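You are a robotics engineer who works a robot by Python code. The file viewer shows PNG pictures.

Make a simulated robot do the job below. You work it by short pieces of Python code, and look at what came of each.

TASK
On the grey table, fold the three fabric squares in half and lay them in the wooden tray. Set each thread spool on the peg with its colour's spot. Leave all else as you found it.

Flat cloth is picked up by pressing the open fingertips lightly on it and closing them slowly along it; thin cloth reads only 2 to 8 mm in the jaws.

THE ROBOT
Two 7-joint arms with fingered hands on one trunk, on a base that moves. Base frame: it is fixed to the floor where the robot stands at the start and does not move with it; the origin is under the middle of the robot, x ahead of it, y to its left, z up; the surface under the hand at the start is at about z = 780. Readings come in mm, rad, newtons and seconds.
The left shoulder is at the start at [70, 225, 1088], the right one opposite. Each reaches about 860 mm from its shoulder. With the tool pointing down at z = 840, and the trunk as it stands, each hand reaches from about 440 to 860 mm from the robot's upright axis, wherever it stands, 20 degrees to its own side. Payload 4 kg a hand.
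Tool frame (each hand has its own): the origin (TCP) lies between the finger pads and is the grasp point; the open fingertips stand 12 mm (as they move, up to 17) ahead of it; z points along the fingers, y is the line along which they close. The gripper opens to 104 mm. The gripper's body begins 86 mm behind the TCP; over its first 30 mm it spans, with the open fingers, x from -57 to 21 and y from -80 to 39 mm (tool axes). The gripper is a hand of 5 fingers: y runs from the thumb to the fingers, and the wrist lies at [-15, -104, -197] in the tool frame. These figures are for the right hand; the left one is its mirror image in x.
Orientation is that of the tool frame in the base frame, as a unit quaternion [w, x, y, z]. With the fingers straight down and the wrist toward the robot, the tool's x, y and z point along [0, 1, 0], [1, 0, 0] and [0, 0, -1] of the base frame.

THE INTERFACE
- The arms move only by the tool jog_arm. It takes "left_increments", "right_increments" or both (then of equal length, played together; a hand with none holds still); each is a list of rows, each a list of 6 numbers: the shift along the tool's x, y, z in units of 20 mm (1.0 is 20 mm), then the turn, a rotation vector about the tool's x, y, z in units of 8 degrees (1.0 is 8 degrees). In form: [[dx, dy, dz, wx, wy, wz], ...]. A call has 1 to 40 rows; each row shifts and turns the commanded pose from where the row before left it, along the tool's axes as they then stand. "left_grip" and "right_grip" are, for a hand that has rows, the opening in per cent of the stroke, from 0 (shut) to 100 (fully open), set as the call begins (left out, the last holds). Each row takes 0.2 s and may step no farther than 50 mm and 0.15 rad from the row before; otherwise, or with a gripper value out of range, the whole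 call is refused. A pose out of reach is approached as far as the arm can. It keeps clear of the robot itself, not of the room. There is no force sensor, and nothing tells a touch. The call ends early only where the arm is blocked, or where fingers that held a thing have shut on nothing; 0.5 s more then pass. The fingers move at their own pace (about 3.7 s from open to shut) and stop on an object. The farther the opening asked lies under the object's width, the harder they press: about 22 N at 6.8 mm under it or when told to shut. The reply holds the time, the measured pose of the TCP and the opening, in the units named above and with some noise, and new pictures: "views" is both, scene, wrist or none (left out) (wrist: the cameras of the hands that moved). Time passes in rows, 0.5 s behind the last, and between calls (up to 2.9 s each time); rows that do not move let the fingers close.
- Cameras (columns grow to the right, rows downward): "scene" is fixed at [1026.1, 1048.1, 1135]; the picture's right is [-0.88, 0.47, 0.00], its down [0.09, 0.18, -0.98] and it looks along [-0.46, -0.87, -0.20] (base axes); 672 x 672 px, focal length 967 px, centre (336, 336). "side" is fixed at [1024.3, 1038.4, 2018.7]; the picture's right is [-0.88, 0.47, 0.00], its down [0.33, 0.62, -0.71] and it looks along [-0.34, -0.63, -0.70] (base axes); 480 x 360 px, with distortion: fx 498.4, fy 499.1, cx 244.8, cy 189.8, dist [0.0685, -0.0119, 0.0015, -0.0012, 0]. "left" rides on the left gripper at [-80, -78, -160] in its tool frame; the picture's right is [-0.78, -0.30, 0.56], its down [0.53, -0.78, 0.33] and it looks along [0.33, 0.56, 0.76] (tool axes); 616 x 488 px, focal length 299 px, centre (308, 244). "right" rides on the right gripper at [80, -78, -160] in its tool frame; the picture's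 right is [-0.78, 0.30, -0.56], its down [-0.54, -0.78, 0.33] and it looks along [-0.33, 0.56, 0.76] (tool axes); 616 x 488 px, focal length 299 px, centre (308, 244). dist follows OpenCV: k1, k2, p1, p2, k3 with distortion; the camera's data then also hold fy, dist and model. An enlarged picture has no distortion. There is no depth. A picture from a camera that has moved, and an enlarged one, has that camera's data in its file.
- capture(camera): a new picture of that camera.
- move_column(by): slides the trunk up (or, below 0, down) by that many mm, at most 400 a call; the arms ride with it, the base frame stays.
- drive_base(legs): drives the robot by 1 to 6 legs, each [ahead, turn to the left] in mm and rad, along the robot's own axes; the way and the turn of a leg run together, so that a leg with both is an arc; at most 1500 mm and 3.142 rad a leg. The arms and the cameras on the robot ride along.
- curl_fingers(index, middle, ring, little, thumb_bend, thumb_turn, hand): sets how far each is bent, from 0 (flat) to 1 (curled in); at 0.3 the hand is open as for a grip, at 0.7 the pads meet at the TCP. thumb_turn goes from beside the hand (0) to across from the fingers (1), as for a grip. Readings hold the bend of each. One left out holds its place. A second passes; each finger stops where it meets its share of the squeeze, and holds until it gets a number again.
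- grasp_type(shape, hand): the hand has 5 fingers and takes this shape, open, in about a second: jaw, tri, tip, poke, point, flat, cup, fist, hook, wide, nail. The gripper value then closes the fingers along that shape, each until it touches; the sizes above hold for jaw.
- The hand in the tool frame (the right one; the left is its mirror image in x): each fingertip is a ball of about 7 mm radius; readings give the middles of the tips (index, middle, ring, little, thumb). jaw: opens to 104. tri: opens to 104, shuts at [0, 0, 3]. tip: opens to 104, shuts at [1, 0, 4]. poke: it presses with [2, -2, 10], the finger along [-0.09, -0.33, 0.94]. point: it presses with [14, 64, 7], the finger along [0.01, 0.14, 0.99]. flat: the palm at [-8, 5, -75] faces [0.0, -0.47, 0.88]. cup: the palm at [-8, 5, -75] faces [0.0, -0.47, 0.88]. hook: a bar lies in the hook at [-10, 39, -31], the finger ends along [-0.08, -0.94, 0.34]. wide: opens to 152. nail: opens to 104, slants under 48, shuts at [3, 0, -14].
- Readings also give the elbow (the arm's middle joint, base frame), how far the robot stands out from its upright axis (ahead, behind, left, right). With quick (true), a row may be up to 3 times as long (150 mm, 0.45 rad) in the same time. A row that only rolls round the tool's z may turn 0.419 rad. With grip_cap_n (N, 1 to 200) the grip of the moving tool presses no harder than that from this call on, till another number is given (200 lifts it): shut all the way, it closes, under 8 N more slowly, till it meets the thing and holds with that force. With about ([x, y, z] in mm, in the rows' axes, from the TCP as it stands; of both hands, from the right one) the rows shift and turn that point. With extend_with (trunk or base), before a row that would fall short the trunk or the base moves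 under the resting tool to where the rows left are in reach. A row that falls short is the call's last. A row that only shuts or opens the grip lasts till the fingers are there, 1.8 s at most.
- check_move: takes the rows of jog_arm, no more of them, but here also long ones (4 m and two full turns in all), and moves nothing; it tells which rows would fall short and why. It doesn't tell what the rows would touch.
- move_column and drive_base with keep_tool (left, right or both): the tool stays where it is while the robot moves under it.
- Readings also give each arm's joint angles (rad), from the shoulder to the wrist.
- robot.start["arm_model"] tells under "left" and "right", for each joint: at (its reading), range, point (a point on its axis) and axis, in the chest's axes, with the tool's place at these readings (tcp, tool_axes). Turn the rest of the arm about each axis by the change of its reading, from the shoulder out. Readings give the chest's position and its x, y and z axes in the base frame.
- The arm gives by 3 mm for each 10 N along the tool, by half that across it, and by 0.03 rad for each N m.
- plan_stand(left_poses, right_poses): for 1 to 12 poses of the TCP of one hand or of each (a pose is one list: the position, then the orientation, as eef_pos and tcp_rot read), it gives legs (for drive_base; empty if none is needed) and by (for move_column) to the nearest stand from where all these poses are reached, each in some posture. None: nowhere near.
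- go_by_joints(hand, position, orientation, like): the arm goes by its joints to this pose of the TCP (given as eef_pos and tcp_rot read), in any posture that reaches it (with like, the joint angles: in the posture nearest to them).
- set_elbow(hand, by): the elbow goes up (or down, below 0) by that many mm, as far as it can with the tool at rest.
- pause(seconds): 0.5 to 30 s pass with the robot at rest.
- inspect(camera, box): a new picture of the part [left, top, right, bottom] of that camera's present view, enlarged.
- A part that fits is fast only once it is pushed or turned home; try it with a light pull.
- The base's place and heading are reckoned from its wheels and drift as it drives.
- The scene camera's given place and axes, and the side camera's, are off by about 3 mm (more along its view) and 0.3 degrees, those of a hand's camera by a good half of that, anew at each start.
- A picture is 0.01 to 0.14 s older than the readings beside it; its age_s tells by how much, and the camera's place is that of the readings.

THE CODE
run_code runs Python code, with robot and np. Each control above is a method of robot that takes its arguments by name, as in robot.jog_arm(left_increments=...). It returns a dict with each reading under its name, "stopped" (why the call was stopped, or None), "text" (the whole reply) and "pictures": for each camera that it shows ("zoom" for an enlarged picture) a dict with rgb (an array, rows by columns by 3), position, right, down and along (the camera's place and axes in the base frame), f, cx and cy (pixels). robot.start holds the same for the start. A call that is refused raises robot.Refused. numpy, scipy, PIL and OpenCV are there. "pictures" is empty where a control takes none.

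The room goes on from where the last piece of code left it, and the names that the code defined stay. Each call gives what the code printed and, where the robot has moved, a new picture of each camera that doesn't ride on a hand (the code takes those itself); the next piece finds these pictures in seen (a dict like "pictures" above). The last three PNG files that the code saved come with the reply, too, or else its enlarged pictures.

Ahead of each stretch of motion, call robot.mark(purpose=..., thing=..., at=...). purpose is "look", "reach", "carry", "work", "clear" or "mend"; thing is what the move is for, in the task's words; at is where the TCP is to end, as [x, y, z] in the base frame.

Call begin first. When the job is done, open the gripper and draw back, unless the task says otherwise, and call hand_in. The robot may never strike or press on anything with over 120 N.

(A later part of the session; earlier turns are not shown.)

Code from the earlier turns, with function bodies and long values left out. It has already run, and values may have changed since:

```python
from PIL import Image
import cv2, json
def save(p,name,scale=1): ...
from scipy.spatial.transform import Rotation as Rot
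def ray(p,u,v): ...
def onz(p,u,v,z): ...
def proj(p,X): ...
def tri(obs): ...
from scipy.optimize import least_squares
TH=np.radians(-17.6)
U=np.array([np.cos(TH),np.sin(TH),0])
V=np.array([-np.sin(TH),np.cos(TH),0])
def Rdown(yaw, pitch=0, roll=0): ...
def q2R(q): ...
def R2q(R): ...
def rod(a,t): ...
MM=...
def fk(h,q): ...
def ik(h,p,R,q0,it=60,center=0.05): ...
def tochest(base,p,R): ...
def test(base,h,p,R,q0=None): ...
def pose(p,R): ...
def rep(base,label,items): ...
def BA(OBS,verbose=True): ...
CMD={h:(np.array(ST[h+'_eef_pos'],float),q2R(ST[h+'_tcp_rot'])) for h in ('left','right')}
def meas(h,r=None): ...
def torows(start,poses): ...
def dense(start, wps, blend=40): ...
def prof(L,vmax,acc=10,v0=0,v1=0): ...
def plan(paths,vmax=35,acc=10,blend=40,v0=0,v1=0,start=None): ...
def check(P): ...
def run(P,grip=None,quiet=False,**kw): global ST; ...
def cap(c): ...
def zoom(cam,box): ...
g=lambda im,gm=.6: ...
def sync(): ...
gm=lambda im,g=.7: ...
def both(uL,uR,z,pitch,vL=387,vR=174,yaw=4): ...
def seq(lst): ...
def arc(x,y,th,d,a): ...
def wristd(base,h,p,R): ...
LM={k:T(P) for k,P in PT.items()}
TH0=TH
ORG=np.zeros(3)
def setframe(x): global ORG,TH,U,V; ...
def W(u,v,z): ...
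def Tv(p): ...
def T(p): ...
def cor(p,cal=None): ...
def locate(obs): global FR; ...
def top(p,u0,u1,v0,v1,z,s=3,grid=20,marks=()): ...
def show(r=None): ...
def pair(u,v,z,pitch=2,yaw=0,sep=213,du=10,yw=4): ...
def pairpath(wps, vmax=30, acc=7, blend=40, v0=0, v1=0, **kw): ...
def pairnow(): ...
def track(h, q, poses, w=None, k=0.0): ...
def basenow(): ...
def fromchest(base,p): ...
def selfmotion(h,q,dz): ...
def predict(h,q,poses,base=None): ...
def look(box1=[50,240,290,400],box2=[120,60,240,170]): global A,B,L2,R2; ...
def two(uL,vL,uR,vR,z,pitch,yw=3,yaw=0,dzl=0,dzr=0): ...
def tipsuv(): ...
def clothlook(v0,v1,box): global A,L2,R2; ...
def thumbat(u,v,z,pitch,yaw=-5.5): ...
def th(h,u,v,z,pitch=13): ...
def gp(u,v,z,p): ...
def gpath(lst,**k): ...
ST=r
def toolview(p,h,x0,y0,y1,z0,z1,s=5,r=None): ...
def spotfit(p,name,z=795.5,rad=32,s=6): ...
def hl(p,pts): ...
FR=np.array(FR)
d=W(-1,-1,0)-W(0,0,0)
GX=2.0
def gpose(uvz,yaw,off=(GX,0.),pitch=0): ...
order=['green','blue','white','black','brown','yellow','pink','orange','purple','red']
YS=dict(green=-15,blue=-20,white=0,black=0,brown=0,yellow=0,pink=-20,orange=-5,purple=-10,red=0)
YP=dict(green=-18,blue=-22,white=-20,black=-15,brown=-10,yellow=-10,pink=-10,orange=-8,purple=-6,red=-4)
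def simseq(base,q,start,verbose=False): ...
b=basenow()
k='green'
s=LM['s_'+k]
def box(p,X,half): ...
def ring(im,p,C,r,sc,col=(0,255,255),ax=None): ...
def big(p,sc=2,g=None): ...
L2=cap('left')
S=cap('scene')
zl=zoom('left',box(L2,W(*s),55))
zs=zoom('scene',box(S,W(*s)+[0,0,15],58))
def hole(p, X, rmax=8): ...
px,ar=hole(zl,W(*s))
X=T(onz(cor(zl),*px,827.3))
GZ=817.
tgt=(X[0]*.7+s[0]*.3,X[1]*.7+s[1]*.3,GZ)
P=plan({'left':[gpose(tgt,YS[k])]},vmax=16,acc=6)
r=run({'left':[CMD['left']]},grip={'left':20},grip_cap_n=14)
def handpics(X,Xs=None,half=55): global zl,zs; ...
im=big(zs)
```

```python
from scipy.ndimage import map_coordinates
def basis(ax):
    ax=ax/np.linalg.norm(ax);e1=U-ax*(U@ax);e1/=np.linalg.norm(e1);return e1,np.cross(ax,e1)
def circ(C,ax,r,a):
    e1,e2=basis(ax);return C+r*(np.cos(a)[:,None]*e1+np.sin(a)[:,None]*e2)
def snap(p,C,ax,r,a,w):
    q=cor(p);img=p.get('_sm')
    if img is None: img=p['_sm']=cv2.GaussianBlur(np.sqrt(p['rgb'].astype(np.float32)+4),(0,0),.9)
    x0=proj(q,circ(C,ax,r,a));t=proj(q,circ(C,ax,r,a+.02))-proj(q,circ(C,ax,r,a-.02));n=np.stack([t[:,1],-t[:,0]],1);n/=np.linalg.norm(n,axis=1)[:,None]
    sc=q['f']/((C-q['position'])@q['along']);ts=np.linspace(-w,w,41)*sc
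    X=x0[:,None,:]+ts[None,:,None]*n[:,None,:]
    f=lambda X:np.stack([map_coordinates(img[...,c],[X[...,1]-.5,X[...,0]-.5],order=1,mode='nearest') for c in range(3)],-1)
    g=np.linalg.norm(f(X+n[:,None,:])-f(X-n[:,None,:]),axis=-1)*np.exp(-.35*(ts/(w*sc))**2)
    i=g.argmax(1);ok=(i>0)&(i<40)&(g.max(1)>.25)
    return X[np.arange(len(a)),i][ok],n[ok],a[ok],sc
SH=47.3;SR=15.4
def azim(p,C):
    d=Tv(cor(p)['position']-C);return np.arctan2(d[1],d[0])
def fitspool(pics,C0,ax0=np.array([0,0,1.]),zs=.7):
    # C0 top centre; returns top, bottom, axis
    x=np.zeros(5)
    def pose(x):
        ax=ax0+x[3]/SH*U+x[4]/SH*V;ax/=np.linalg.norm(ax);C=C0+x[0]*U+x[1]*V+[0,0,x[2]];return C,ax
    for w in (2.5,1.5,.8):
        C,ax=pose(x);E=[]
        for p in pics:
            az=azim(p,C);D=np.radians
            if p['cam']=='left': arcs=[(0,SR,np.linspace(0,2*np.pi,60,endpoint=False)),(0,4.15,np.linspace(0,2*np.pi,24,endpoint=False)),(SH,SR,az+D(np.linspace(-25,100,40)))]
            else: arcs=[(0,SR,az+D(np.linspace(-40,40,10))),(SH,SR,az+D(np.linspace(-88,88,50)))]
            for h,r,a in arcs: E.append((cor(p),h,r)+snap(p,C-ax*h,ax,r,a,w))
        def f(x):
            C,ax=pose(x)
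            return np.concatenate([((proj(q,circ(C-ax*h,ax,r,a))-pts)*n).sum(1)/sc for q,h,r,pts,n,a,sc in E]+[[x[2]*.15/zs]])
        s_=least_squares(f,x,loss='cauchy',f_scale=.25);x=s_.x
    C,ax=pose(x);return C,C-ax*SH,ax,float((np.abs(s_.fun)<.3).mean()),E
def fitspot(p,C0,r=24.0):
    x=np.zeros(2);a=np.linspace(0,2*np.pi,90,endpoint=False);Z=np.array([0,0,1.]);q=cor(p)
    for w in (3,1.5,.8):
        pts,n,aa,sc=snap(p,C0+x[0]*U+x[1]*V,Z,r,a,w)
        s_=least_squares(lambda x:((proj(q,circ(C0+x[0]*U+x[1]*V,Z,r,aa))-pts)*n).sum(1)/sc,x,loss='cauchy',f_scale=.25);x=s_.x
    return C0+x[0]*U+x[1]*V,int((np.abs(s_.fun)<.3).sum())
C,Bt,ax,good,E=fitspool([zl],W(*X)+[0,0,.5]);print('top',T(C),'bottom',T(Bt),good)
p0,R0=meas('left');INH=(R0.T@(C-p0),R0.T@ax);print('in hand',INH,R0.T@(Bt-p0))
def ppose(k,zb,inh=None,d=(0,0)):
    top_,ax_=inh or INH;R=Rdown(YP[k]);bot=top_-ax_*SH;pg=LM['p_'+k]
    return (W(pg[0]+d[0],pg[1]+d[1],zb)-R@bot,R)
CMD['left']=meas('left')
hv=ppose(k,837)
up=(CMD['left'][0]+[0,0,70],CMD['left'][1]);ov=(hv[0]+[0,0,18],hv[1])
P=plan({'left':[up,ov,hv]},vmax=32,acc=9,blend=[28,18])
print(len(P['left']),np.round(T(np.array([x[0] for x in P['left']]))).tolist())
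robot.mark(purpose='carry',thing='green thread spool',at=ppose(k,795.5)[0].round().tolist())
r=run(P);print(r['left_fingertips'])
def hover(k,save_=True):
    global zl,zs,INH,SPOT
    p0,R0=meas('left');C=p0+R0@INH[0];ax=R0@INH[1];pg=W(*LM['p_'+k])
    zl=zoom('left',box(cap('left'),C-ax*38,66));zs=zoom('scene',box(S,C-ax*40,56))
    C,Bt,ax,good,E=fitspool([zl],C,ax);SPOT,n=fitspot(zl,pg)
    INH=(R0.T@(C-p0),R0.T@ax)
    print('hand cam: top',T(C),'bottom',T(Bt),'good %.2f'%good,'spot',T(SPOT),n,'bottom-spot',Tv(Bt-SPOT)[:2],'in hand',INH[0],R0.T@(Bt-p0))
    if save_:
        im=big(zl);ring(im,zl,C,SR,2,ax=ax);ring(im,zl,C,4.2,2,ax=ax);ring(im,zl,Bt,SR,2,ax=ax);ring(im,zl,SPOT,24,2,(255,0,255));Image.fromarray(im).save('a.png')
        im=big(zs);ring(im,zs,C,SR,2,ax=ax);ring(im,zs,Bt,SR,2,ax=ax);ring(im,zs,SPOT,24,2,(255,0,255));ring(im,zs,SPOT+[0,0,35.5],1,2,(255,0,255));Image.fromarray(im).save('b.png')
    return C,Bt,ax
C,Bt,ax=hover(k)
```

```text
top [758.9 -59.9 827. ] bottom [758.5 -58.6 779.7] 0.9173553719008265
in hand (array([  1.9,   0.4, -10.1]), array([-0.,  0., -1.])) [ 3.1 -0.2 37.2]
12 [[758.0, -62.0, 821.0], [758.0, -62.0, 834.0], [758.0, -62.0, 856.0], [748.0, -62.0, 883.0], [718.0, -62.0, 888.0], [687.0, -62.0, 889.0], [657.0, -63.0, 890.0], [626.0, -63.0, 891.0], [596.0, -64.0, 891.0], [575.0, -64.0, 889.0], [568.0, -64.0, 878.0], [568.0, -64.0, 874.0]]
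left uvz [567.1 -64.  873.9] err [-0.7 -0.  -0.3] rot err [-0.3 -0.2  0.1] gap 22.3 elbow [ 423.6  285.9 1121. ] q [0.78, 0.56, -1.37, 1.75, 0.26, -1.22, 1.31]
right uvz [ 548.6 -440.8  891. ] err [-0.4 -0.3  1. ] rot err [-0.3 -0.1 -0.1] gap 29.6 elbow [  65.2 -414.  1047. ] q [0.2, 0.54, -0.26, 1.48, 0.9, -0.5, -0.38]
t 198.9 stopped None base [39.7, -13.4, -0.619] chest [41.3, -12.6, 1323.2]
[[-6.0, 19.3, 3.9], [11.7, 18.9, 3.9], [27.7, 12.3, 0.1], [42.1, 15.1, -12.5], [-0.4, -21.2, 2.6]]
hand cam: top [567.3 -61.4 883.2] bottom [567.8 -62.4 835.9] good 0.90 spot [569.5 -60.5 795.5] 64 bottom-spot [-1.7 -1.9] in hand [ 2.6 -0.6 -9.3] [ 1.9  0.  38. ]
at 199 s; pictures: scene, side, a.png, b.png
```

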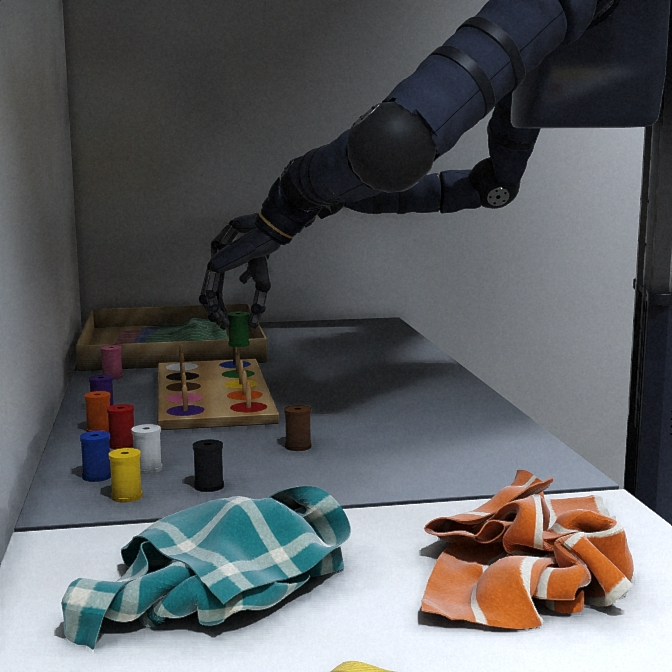

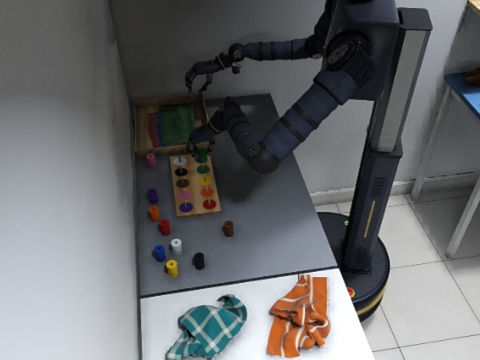

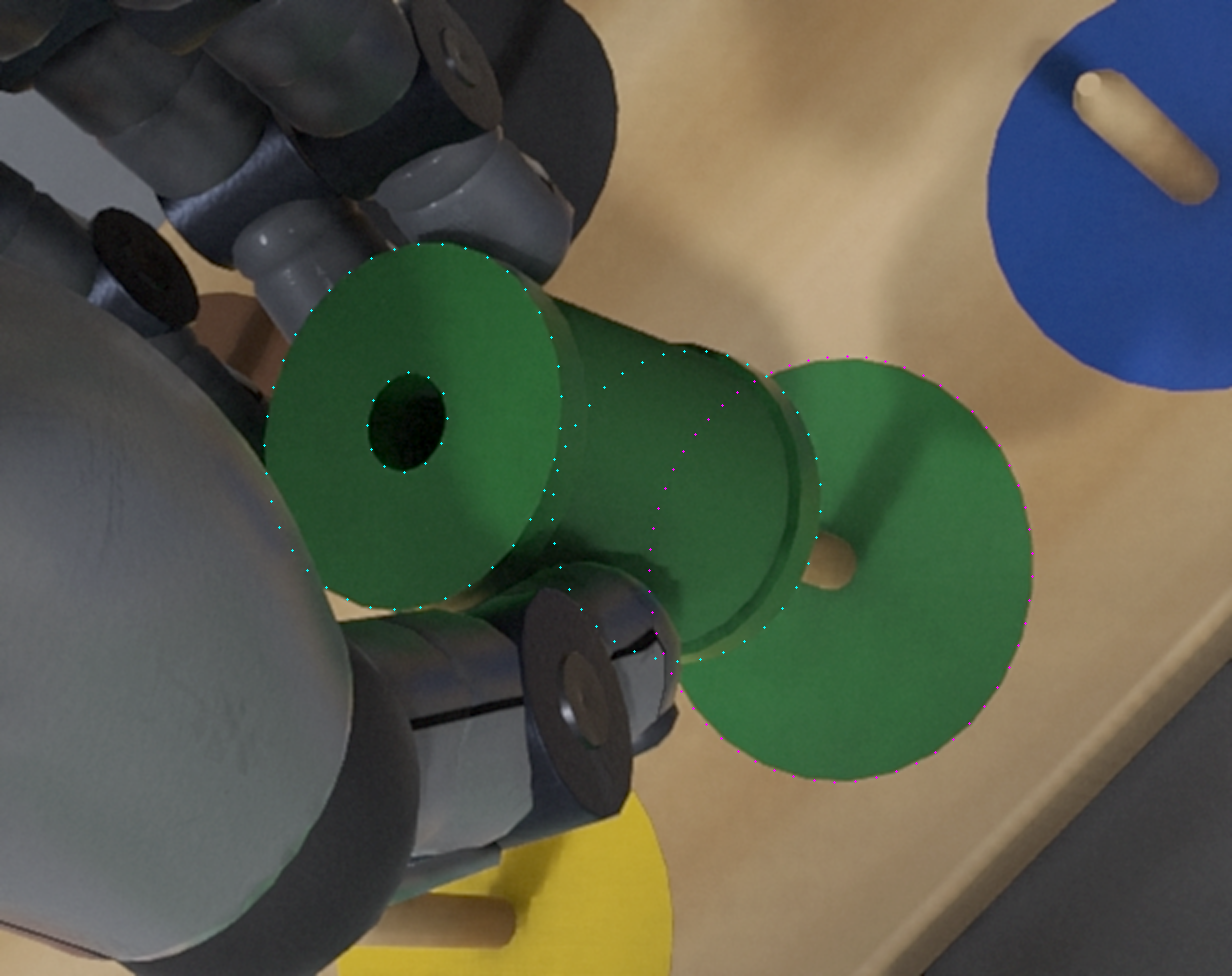

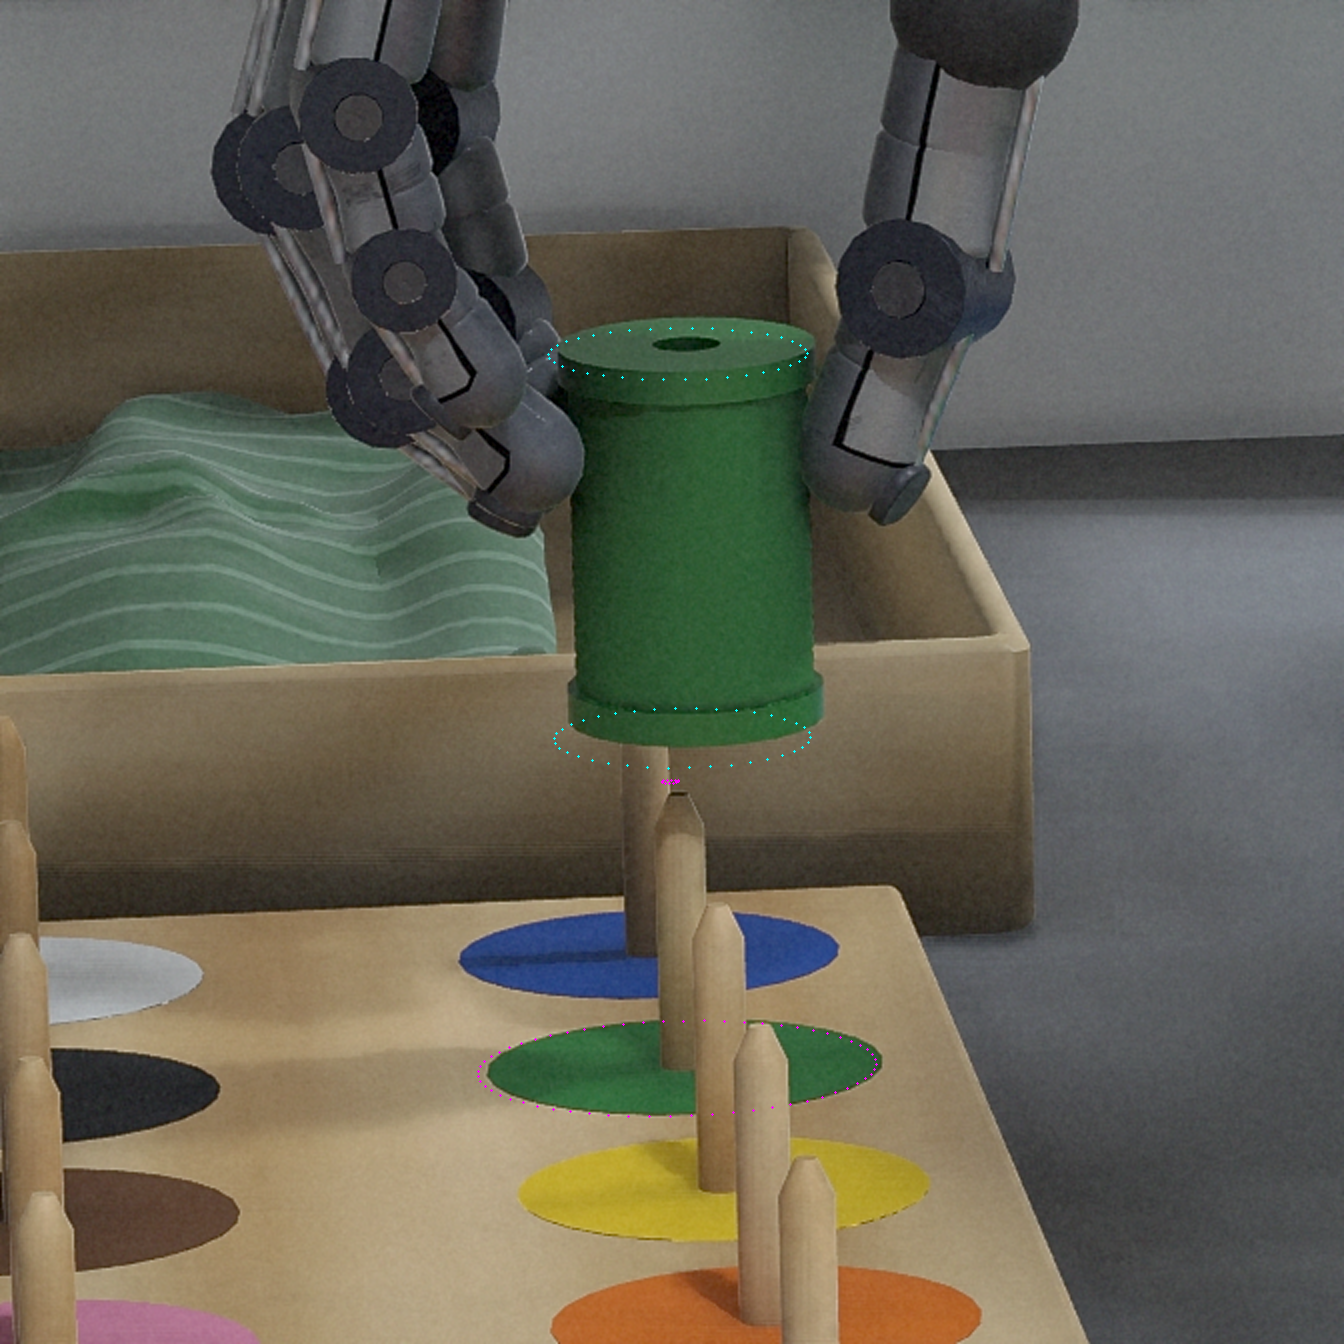

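```python
def shifted(p,d):
    # scene picture with the camera shifted by d (so that the spot agrees with the hand camera)
    q=dict(p);Rz=Rot.from_euler('z',TH-TH0).as_matrix();q['position']=np.array(p['position'],float)+Rz.T@d;return q
def scenefix(p,C0,r=24.):
    x=np.zeros(2);a=np.linspace(0,2*np.pi,120,endpoint=False);Z=np.array([0,0,1.]);q=cor(p)
    for w in (2.,1.2,.7):
        pts,n,aa,sc=snap(p,C0+x[0]*U+x[1]*Z,Z,r,a,w)
        s_=least_squares(lambda x:((proj(q,circ(C0+x[0]*U+x[1]*Z,Z,r,aa))-pts)*n).sum(1)/sc,x,loss='cauchy',f_scale=.15);x=s_.x
    return x,int((np.abs(s_.fun)<.25).sum())
x,n=scenefix(zs,SPOT);print(x,n)
zs2=shifted(zs,-(x[0]*U+[0,0,x[1]]))
for SH in (45.,45.5,46.,46.5):
    for SR in (15.25,15.4):
        C_,B_,a_,good,E=fitspool([zl,zs2],C+[0,0,1],ax,zs=3);print(SH,SR,T(C_),T(B_),'%.2f'%good,Tv(B_-SPOT))
```

```text
[-0.9  0.2] 101
45.0 15.25 [567.2 -61.4 883.3] [568.8 -62.1 838.3] 0.87 [-0.8 -1.5 42.8]
45.0 15.4 [567.2 -61.5 883.3] [566.8 -63.  838.4] 0.89 [-2.7 -2.5 42.9]
45.5 15.25 [566.9 -61.7 883.8] [566.9 -63.1 838.3] 0.85 [-2.6 -2.5 42.8]
45.5 15.4 [566.9 -61.6 883.8] [566.8 -63.  838.3] 0.90 [-2.8 -2.4 42.8]
46.0 15.25 [566.7 -61.8 884.1] [566.9 -63.1 838.2] 0.93 [-2.6 -2.6 42.7]
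46.0 15.4 [566.7 -61.7 884.2] [566.9 -63.  838.2] 0.91 [-2.7 -2.4 42.7]
46.5 15.25 [566.4 -61.9 884.5] [567.  -63.1 838.1] 0.86 [-2.6 -2.6 42.6]
46.5 15.4 [566.4 -61.8 884.6] [566.9 -62.9 838.1] 0.86 [-2.6 -2.4 42.6]
at 199 s; pictures: none, as the robot has not moved
```

```python
SH=46.0;SR=15.3
def hover(k,save_=True):
    global zl,zs,zs2,INH,SPOT
    p0,R0=meas('left');C=p0+R0@INH[0];ax=R0@INH[1];pg=W(*LM['p_'+k])
    zl=zoom('left',box(cap('left'),C-ax*38,66));zs=zoom('scene',box(S,C-ax*40,56))
    SPOT,n=fitspot(zl,pg);x,n2=scenefix(zs,SPOT);zs2=shifted(zs,-(x[0]*U+[0,0,x[1]]))
    C1,B1,a1,g1,E=fitspool([zl],C,ax)
    C,Bt,ax,good,E=fitspool([zl,zs2],C1,a1,zs=3)
    INH=(R0.T@(C-p0),R0.T@ax)
    print('spot',T(SPOT),n,'scene shift',x,n2,'| hand only: bottom-spot',Tv(B1-SPOT),'%.2f'%g1)
    print('both: top-spot',Tv(C-SPOT),'bottom-spot',Tv(Bt-SPOT),'good %.2f'%good,'in hand',INH[0],R0.T@(Bt-p0))
    if save_:
        a=big(zl);ring(a,zl,C,SR,2,ax=ax);ring(a,zl,C,4.2,2,ax=ax);ring(a,zl,Bt,SR,2,ax=ax);ring(a,zl,SPOT,24,2,(255,0,255))
        b=big(zs);ring(b,zs2,C,SR,2,ax=ax);ring(b,zs2,Bt,SR,2,ax=ax);ring(b,zs2,SPOT,24,2,(255,0,255));ring(b,zs2,SPOT+[0,0,34],1,2,(255,0,255))
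        Image.fromarray(np.hstack([a[:,150:1100],b[220:1196,230:1120]])).save('a.png')
    return C,Bt,ax
def insert(C,Bt,ax,zend=0.2):
    mid=Bt+ax*10;d=SPOT-mid;d[2]=0;h=Bt[2]-SPOT[2]
    CMD['left']=meas('left');p0,R0=CMD['left']
    P=plan({'left':[(p0+d+[0,0,-(h-37)],R0),(p0+d+[0,0,-(h-zend)],R0)]},vmax=10,acc=4,blend=2)
    return P
C,Bt,ax=hover(k,False)
P=insert(C,Bt,ax);print(np.round(T(np.array([x[0] for x in P['left']])),1).tolist())
r=run(P);print(r['left_fingertips'])
def seated(k):
    global zl,zs
    pg=W(*LM['p_'+k])
    zl=zoom('left',box(cap('left'),pg+[0,0,25],60));zs=zoom('scene',box(S,pg+[0,0,28],50))
    C,Bt,ax,good,E=fitspool([zl],SPOT+[0,0,SH]);print('seat: top-spot',Tv(C-SPOT),'bottom-spot',Tv(Bt-SPOT),'%.2f'%good)
    a=big(zl);b=big(zs);Image.fromarray(np.hstack([a[:,150:1100],b[220:1196,230:1120]])).save('b.png')
seated(k)
```

```text
spot [569.6 -60.5 795.5] 60 scene shift [-1.   0.2] 102 | hand only: bottom-spot [-3.1 -2.5 43.1] 0.90
both: top-spot [-2.9 -1.2 88.6] bottom-spot [-2.7 -2.6 42.7] good 0.91 in hand [  2.1  -1.  -10.2] [ 1.  -0.7 35.7]
[[567.9, -63.4, 872.3], [569.7, -61.8, 867.3], [569.8, -61.8, 857.8], [569.8, -61.8, 848.4], [569.8, -61.8, 839.0], [569.8, -61.8, 833.3], [569.8, -61.8, 831.4]]
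left uvz [570.  -61.6 831.3] err [ 0.2  0.1 -0.1] rot err [ 0.1  0.1 -0.2] gap 22.3 elbow [ 415.3  279.  1110.1] q [0.74, 0.53, -1.41, 1.63, 0.2, -1.11, 1.33]
right uvz [ 548.7 -440.8  890.9] err [-0.3 -0.3  0.9] rot err [-0.3 -0.1 -0.1] gap 29.6 elbow [  65.2 -414.  1048. ] q [0.2, 0.54, -0.27, 1.48, 0.9, -0.49, -0.39]
t 200.6 stopped None base [39.7, -13.4, -0.619] chest [41.4, -12.6, 1324.4]
[[-6.0, 19.3, 3.9], [11.7, 18.9, 3.9], [27.7, 12.3, 0.1], [42.1, 15.1, -12.5], [-0.4, -21.2, 2.6]]
seat: top-spot [-0.4  0.8 46.7] bottom-spot [-0.5 -0.5  0.7] 0.89
at 201 s; pictures: scene, side, b.png
```

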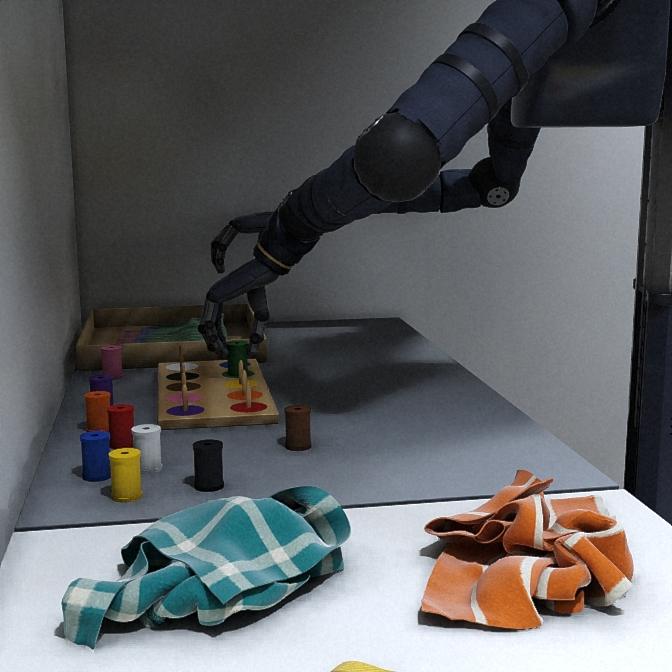

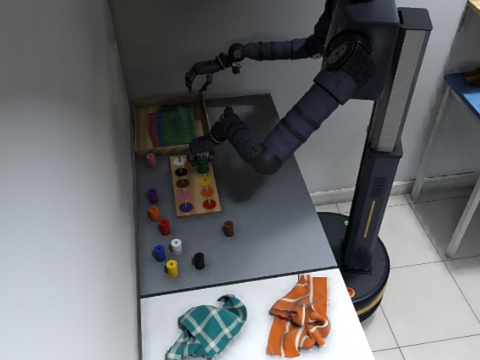

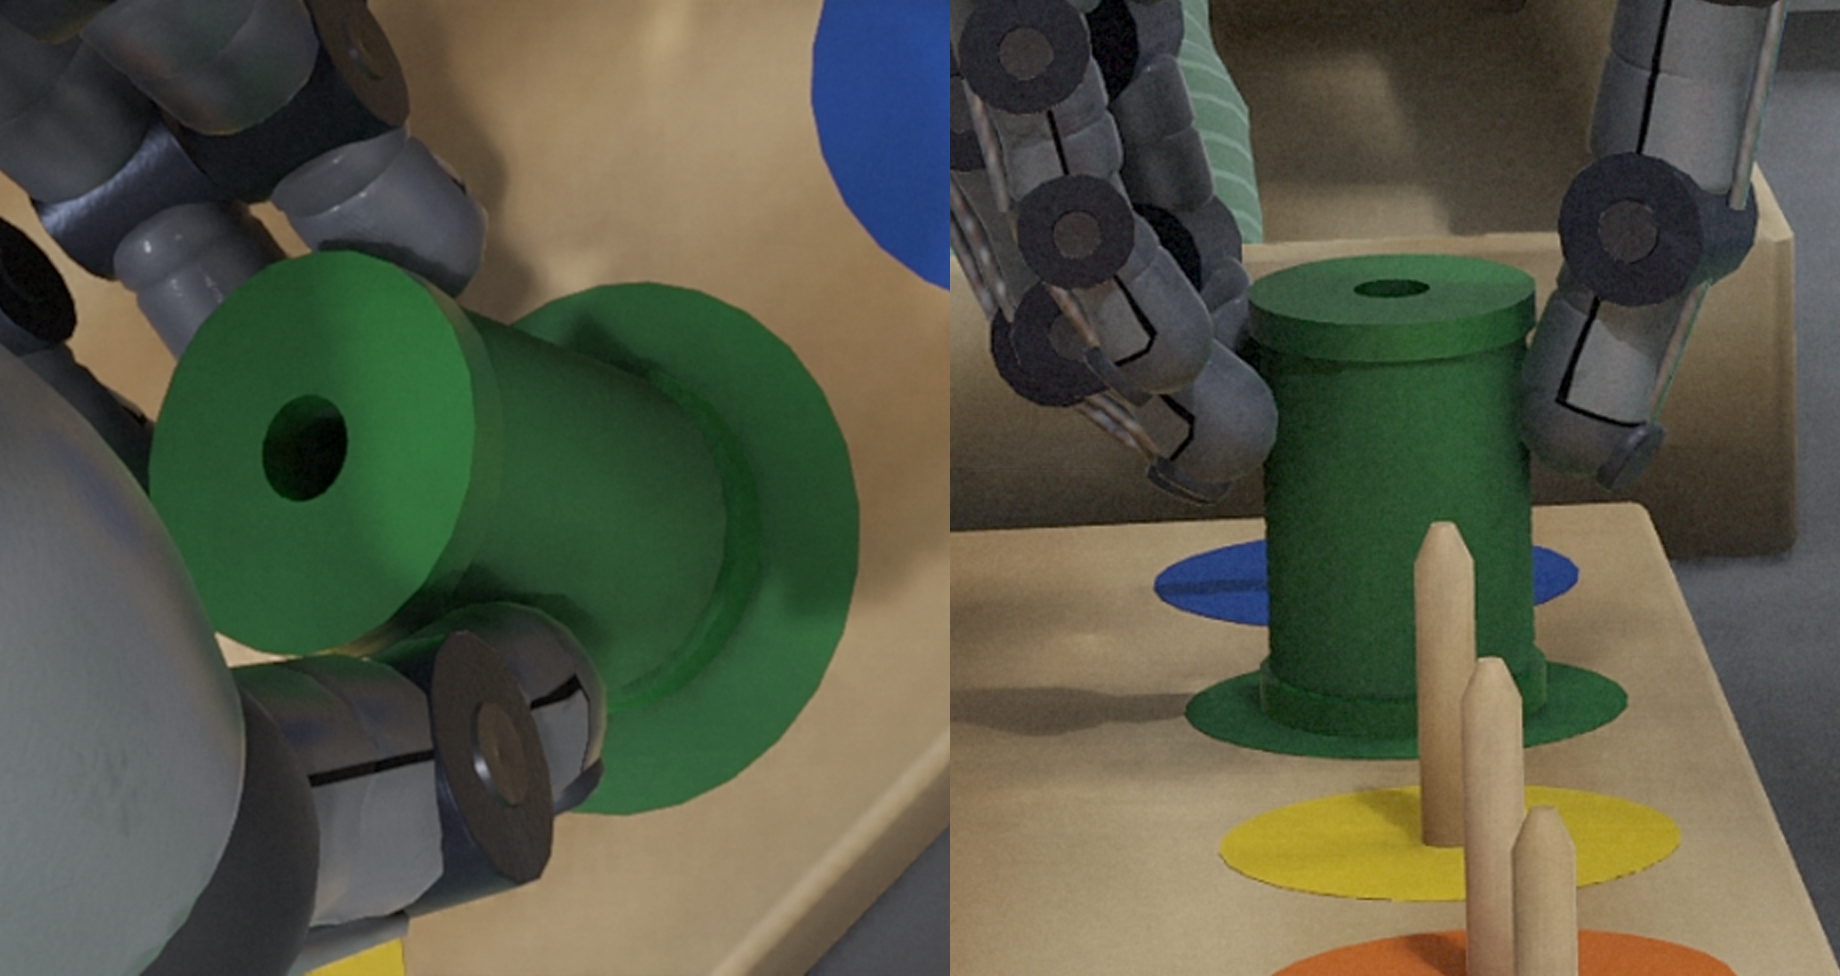

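```python
FR=np.array(FR);d=W(1.0,.3,0)-W(0,0,0);FR[:2]+=d[:2];setframe(FR)
def letgo(k):
    CMD['left']=meas('left')
    robot.mark(purpose='clear',thing=k+' thread spool',at=CMD['left'][0].round().tolist())
    return run({'left':[CMD['left']]},grip={'left':43},quiet=True)
def reachplan(k,zt=876):
    CMD['left']=meas('left');p0,R0=CMD['left'];s=LM['s_'+k]
    g=gpose((s[0],s[1],GZ),YS[k])
    return plan({'left':[(np.r_[p0[:2],zt+6],R0),(np.r_[g[0][:2],zt],g[1]),g]},vmax=40,acc=9,blend=[22,26]),g
def reach(k):
    global zl,C
    P,g=reachplan(k);s=LM['s_'+k]
    t=predict('left',np.array(ST['left_joint angles']),P['left'])[1];print(len(P['left']),t)
    robot.mark(purpose='reach',thing=k+' thread spool',at=g[0].round().tolist())
    r=run(P,quiet=True);assert not r['stopped']
    zl=zoom('left',box(cap('left'),W(*s)-[0,0,15],58))
    C,Bt,ax,good,E=fitspool([zl],W(*s));p0,R0=meas('left')
    print('TCP',T(p0),'err',Tv(p0-g[0]),'spool-LM',T(C)-s,'in tool',R0.T@(C-p0),R0.T@(Bt-p0),'%.2f'%good,'gap',r['left_finger_gap'])
    return R0.T@(C-p0),good
def grasp(k):
    global zl,INH
    r=run({'left':[CMD['left']]},grip={'left':20},grip_cap_n=14,quiet=True)
    zl=zoom('left',box(cap('left'),C-[0,0,15],58))
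    C2,Bt,ax,good,E=fitspool([zl],C);p0,R0=meas('left');INH=(R0.T@(C2-p0),R0.T@ax)
    print('gap',r['left_finger_gap'],r['left_fingertips'],'in hand',INH[0],R0.T@(Bt-p0),'%.2f'%good)
    a=big(zl);ring(a,zl,C2,SR,2,ax=ax);ring(a,zl,C2,4.2,2,ax=ax);ring(a,zl,Bt,SR,2,ax=ax);Image.fromarray(a).save('c.png')
    return good
r=letgo('green');print(r['left_finger_gap'])
k='blue'
P,g=reachplan(k);print(np.round(T(np.array([x[0] for x in P['left']]))).tolist())
off,good=reach(k)
if abs(off[0]-2)<2 and abs(off[1])<2.5 and good>.6: grasp(k)
else: Image.fromarray(big(zl)).save('c.png')
```

```text
44.7
[[569.0, -62.0, 836.0], [569.0, -62.0, 849.0], [570.0, -60.0, 871.0], [582.0, -36.0, 882.0], [599.0, 0.0, 881.0], [616.0, 36.0, 880.0], [633.0, 72.0, 880.0], [650.0, 107.0, 879.0], [667.0, 143.0, 879.0], [684.0, 179.0, 878.0], [701.0, 215.0, 877.0], [718.0, 250.0, 877.0], [735.0, 286.0, 876.0], [744.0, 305.0, 857.0], [745.0, 306.0, 835.0], [745.0, 306.0, 821.0], [745.0, 306.0, 817.0]]
17 el v min 280 z min 1112 (over table 1112) margin 0.73 j4 err 0 end [ 403.  399. 1195.]
TCP [746.8 305.2 817.8] err [ 2.2 -0.7  0.8] spool-LM [-0.2  0.3  0.1] in tool [ 2.1 -2.7 -9.6] [ 2.3 -2.3 36.4] 0.89 gap 44.7
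at 206 s; pictures: scene, side, c.png
```

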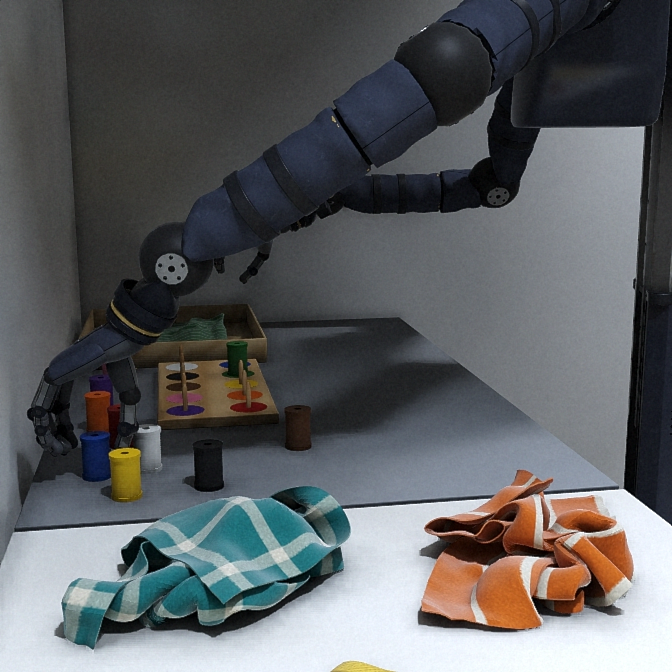

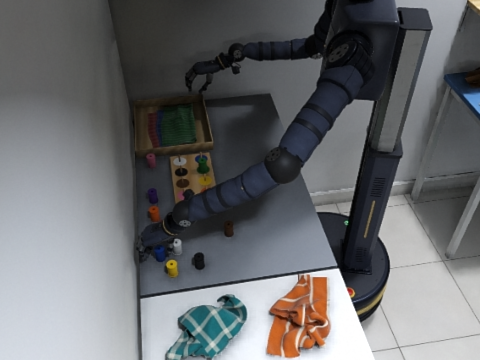

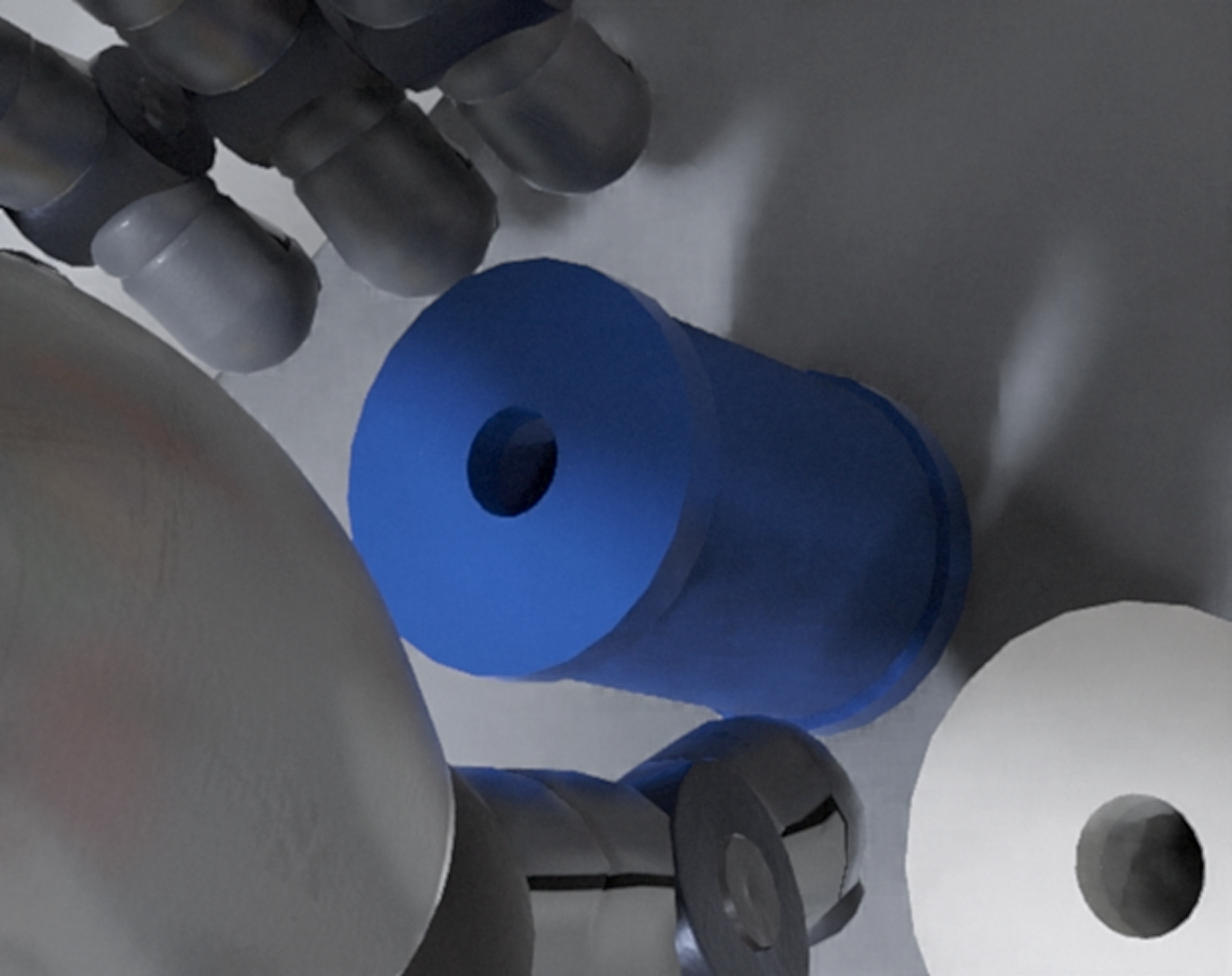

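```python
PT=np.eye(3)*np.radians(.3)**2;LASTP=W(569.,-62.,831.)
def upd():
    # filter my copy of the commanded pose with the last reading
    global PT,LASTP
    p,R=meas('left');pc,Rc=CMD['left'];d=pc-LASTP
    K_=np.array([[0,d[2],-d[1]],[-d[2],0,d[0]],[d[1],-d[0],0]])
    H=np.vstack([K_,np.eye(3)]);e=np.r_[p-pc,Rot.from_matrix(R@Rc.T).as_rotvec()]
    N=np.diag([.7**2]*3+[np.radians(.25)**2]*3);PT=PT+np.eye(3)*np.radians(.02)**2
    G=PT@H.T@np.linalg.inv(H@PT@H.T+N);dth=G@e;PT=(np.eye(3)-G@H)@PT
    pn=pc+K_@dth;pn=pn+.6*(p-pn)
    CMD['left']=(pn,Rot.from_rotvec(dth).as_matrix()@Rc);LASTP=pn.copy()
upd();print(T(CMD['left'][0]),np.degrees(Rot.from_matrix(meas('left')[1]@CMD['left'][1].T).as_rotvec()))
def grasp(k,off):
    global zl,INH
    p0,R0=CMD['left'];d=np.array([off[0]-GX,off[1]+.3,0])
    rows=[(p0+R0@d,R0)]*4 if np.linalg.norm(d)>1.3 else [CMD['left']]
    r=run({'left':rows},grip={'left':20},grip_cap_n=14,quiet=True);assert not r['stopped'];upd()
    zl=zoom('left',box(cap('left'),C-[0,0,15],58))
    C2,Bt,ax,good,E=fitspool([zl],C);p0,R0=meas('left');INH=(R0.T@(C2-p0),R0.T@ax)
    print('gap',r['left_finger_gap'],r['left_fingertips'],'in hand',INH[0],R0.T@(Bt-p0),'%.2f'%good)
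    a=big(zl);ring(a,zl,C2,SR,2,ax=ax);ring(a,zl,C2,4.2,2,ax=ax);ring(a,zl,Bt,SR,2,ax=ax);Image.fromarray(a).resize((616,488),Image.AREA if hasattr(Image,'AREA') else Image.LANCZOS).save('c.png')
    return good,np.degrees(np.arccos(ax[2]))
def carryplan(k,zb=853):
    hv=ppose(k,836);p0,R0=CMD['left'];h=hv[0][2]-836+zb
    return plan({'left':[(np.r_[p0[:2],h],R0),(np.r_[hv[0][:2],h+2],hv[1]),hv]},vmax=40,acc=9,blend=[24,17])
def carry(k):
    P=carryplan(k);print(len(P['left']),predict('left',np.array(ST['left_joint angles']),P['left'])[1])
    robot.mark(purpose='carry',thing=k+' thread spool',at=ppose(k,795.5)[0].round().tolist())
    r=run(P,quiet=True);assert not r['stopped'];print('err',Tv(meas('left')[0]-CMD['left'][0]),'gap',r['left_finger_gap']);upd()
    return hover(k)
good,tilt=grasp(k,off);print(tilt)
print(np.round(T(np.array([x[0] for x in carryplan(k)['left']]))).tolist())
if good>.6 and tilt<5 and 18<ST['left_finger_gap']<30: C,Bt,ax=carry(k)
```

```text
[746.6 305.2 817.8] [0.1 0.1 0.3]
gap 25.3 [[-6.0, 19.1, 4.1], [11.1, 20.6, 3.7], [26.5, 13.8, 0.5], [43.2, 16.1, -12.7], [0.3, -17.8, 1.8]] in hand [  2.    0.5 -11.1] [ 2.  -0.1 34.9] 0.88
1.127598754908336
[[744.0, 307.0, 822.0], [744.0, 307.0, 835.0], [744.0, 307.0, 858.0], [740.0, 297.0, 885.0], [726.0, 261.0, 888.0], [711.0, 224.0, 888.0], [696.0, 188.0, 888.0], [681.0, 151.0, 889.0], [666.0, 115.0, 889.0], [650.0, 78.0, 889.0], [635.0, 41.0, 889.0], [620.0, 5.0, 889.0], [605.0, -32.0, 889.0], [590.0, -68.0, 890.0], [579.0, -97.0, 890.0], [570.0, -117.0, 887.0], [568.0, -123.0, 875.0], [568.0, -123.0, 871.0]]
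18 el v min 233 z min 1129 (over table 1129) margin 0.78 j4 err 0 end [ 443.  233. 1129.]
err [-0.6  0.1 -0.3] gap 21.2
spot [ 568.5 -121.1  795.5] 61 scene shift [0.1 0. ] 76 | hand only: bottom-spot [ 0.3  3.7 37.2] 0.61
both: top-spot [ 1.   5.2 84.5] bottom-spot [-0.2  3.1 38.6] good 0.83 in hand [ 6.9 -0.6 -9.4] [ 4.5 -1.  36.6]
at 211 s; pictures: scene, side, c.png, a.png
```

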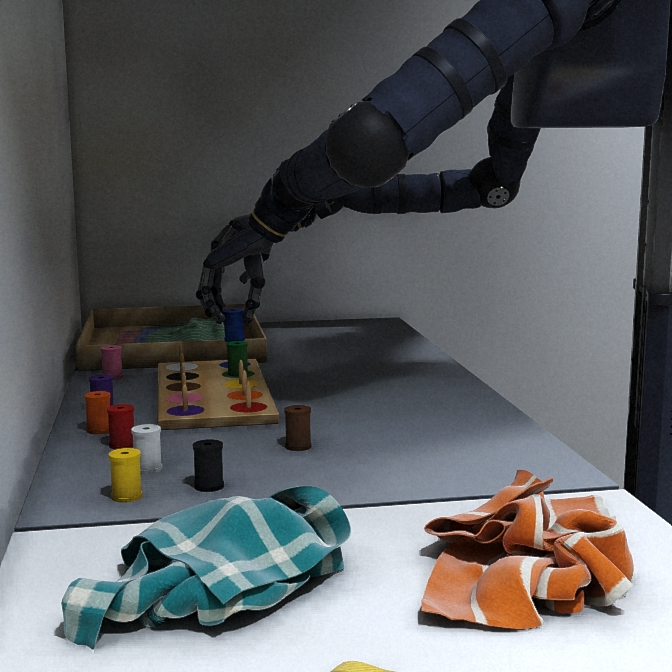

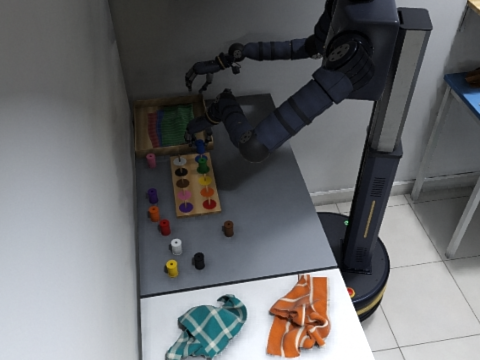

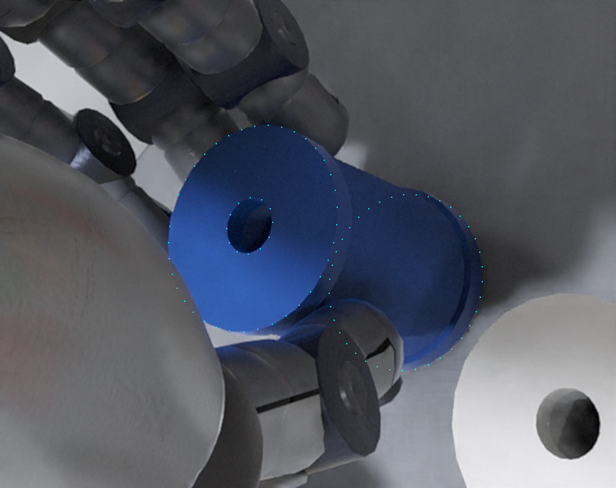

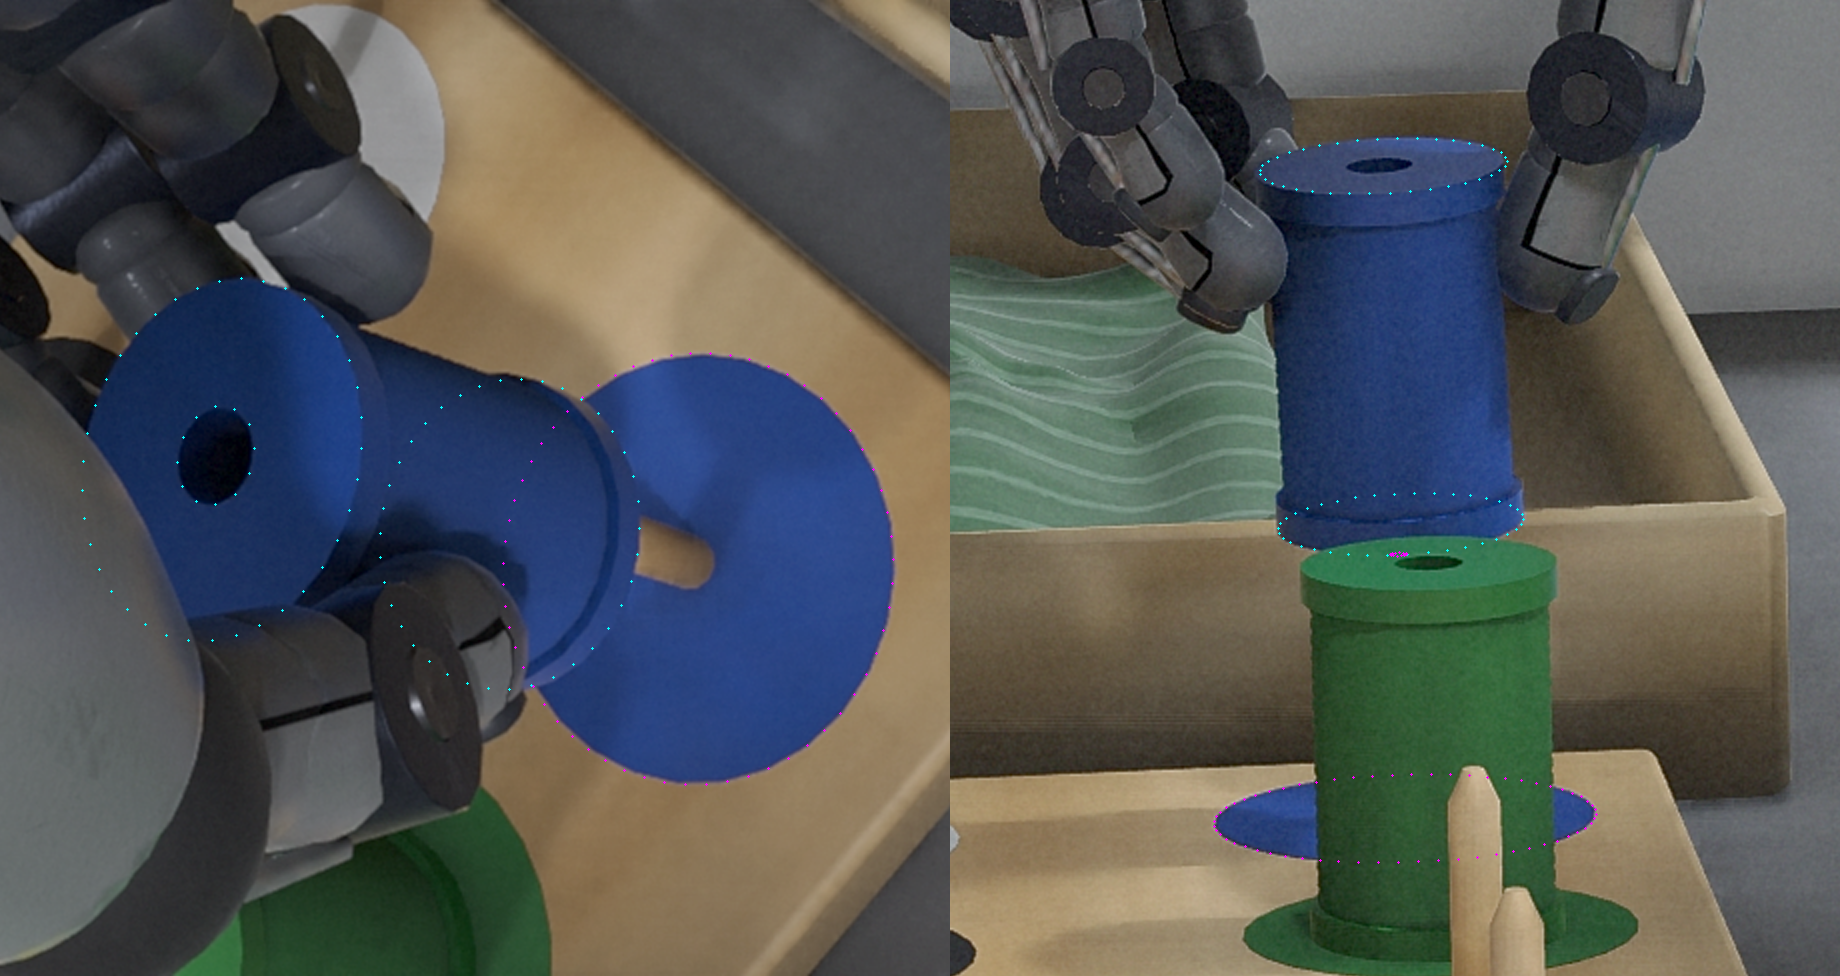

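```python
print(ST['left_fingertips'])
C,Bt,ax=hover(k)
def insert(C,Bt,ax,zend=0.0):
    p0,R0=meas('left');pc,Rc=CMD['left'];Z=np.array([0,0,1.])
    rv=np.cross(ax,Z);ang=np.degrees(np.linalg.norm(rv))
    Q=Rot.from_rotvec(rv*(0.85 if ang>1.2 else 0)).as_matrix()
    ax2=Q@ax;rel=Q@(Bt-p0)           # TCP -> spool bottom after righting
    h=Bt[2]-SPOT[2];tgt=SPOT-(ax2*10-[0,0,10*ax2[2]])
    def pose(hb): return (tgt+[0,0,hb]-rel+(pc-p0),Q@Rc)
    a=pose(min(h-1,37));need=np.linalg.norm((a[0]-pc)[:2])>2.2 or ang>1.2
    if need:
        P1=[((pc+a[0])/2,Rot.from_rotvec(Rot.from_matrix(Q).as_rotvec()/2).as_matrix()@Rc),a]
        P2=plan({'left':[pose(zend)]},vmax=11,acc=4,start={'left':a})['left'];return {'left':P1+P2}
    return plan({'left':[a,pose(zend)]},vmax=11,acc=4,blend=2)
P=insert(C,Bt,ax);print(np.round(T(np.array([x[0] for x in P['left']])),1).tolist(),T(CMD['left'][0]))
```

```text
[[-6.1, 17.1, 4.0], [11.1, 20.6, 3.7], [27.0, 13.1, 0.5], [42.3, 14.7, -12.3], [0.1, -19.1, 3.2]]
spot [ 568.5 -121.1  795.5] 59 scene shift [0.1 0. ] 73 | hand only: bottom-spot [-0.4  3.2 38.6] 0.92
both: top-spot [ 1.   5.2 84.5] bottom-spot [-0.2  3.1 38.5] good 0.85 in hand [ 6.9 -0.6 -9.3] [ 4.5 -0.9 36.6]
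[[567.3, -124.8, 869.8], [567.0, -127.1, 868.9], [567.0, -127.1, 867.3], [567.0, -127.1, 862.6], [567.0, -127.1, 854.7], [567.0, -127.1, 846.0], [567.0, -127.1, 838.2], [567.0, -127.1, 833.4], [567.0, -127.1, 831.9]] [ 567.7 -122.5  870.6]
at 211 s; pictures: a.png
```

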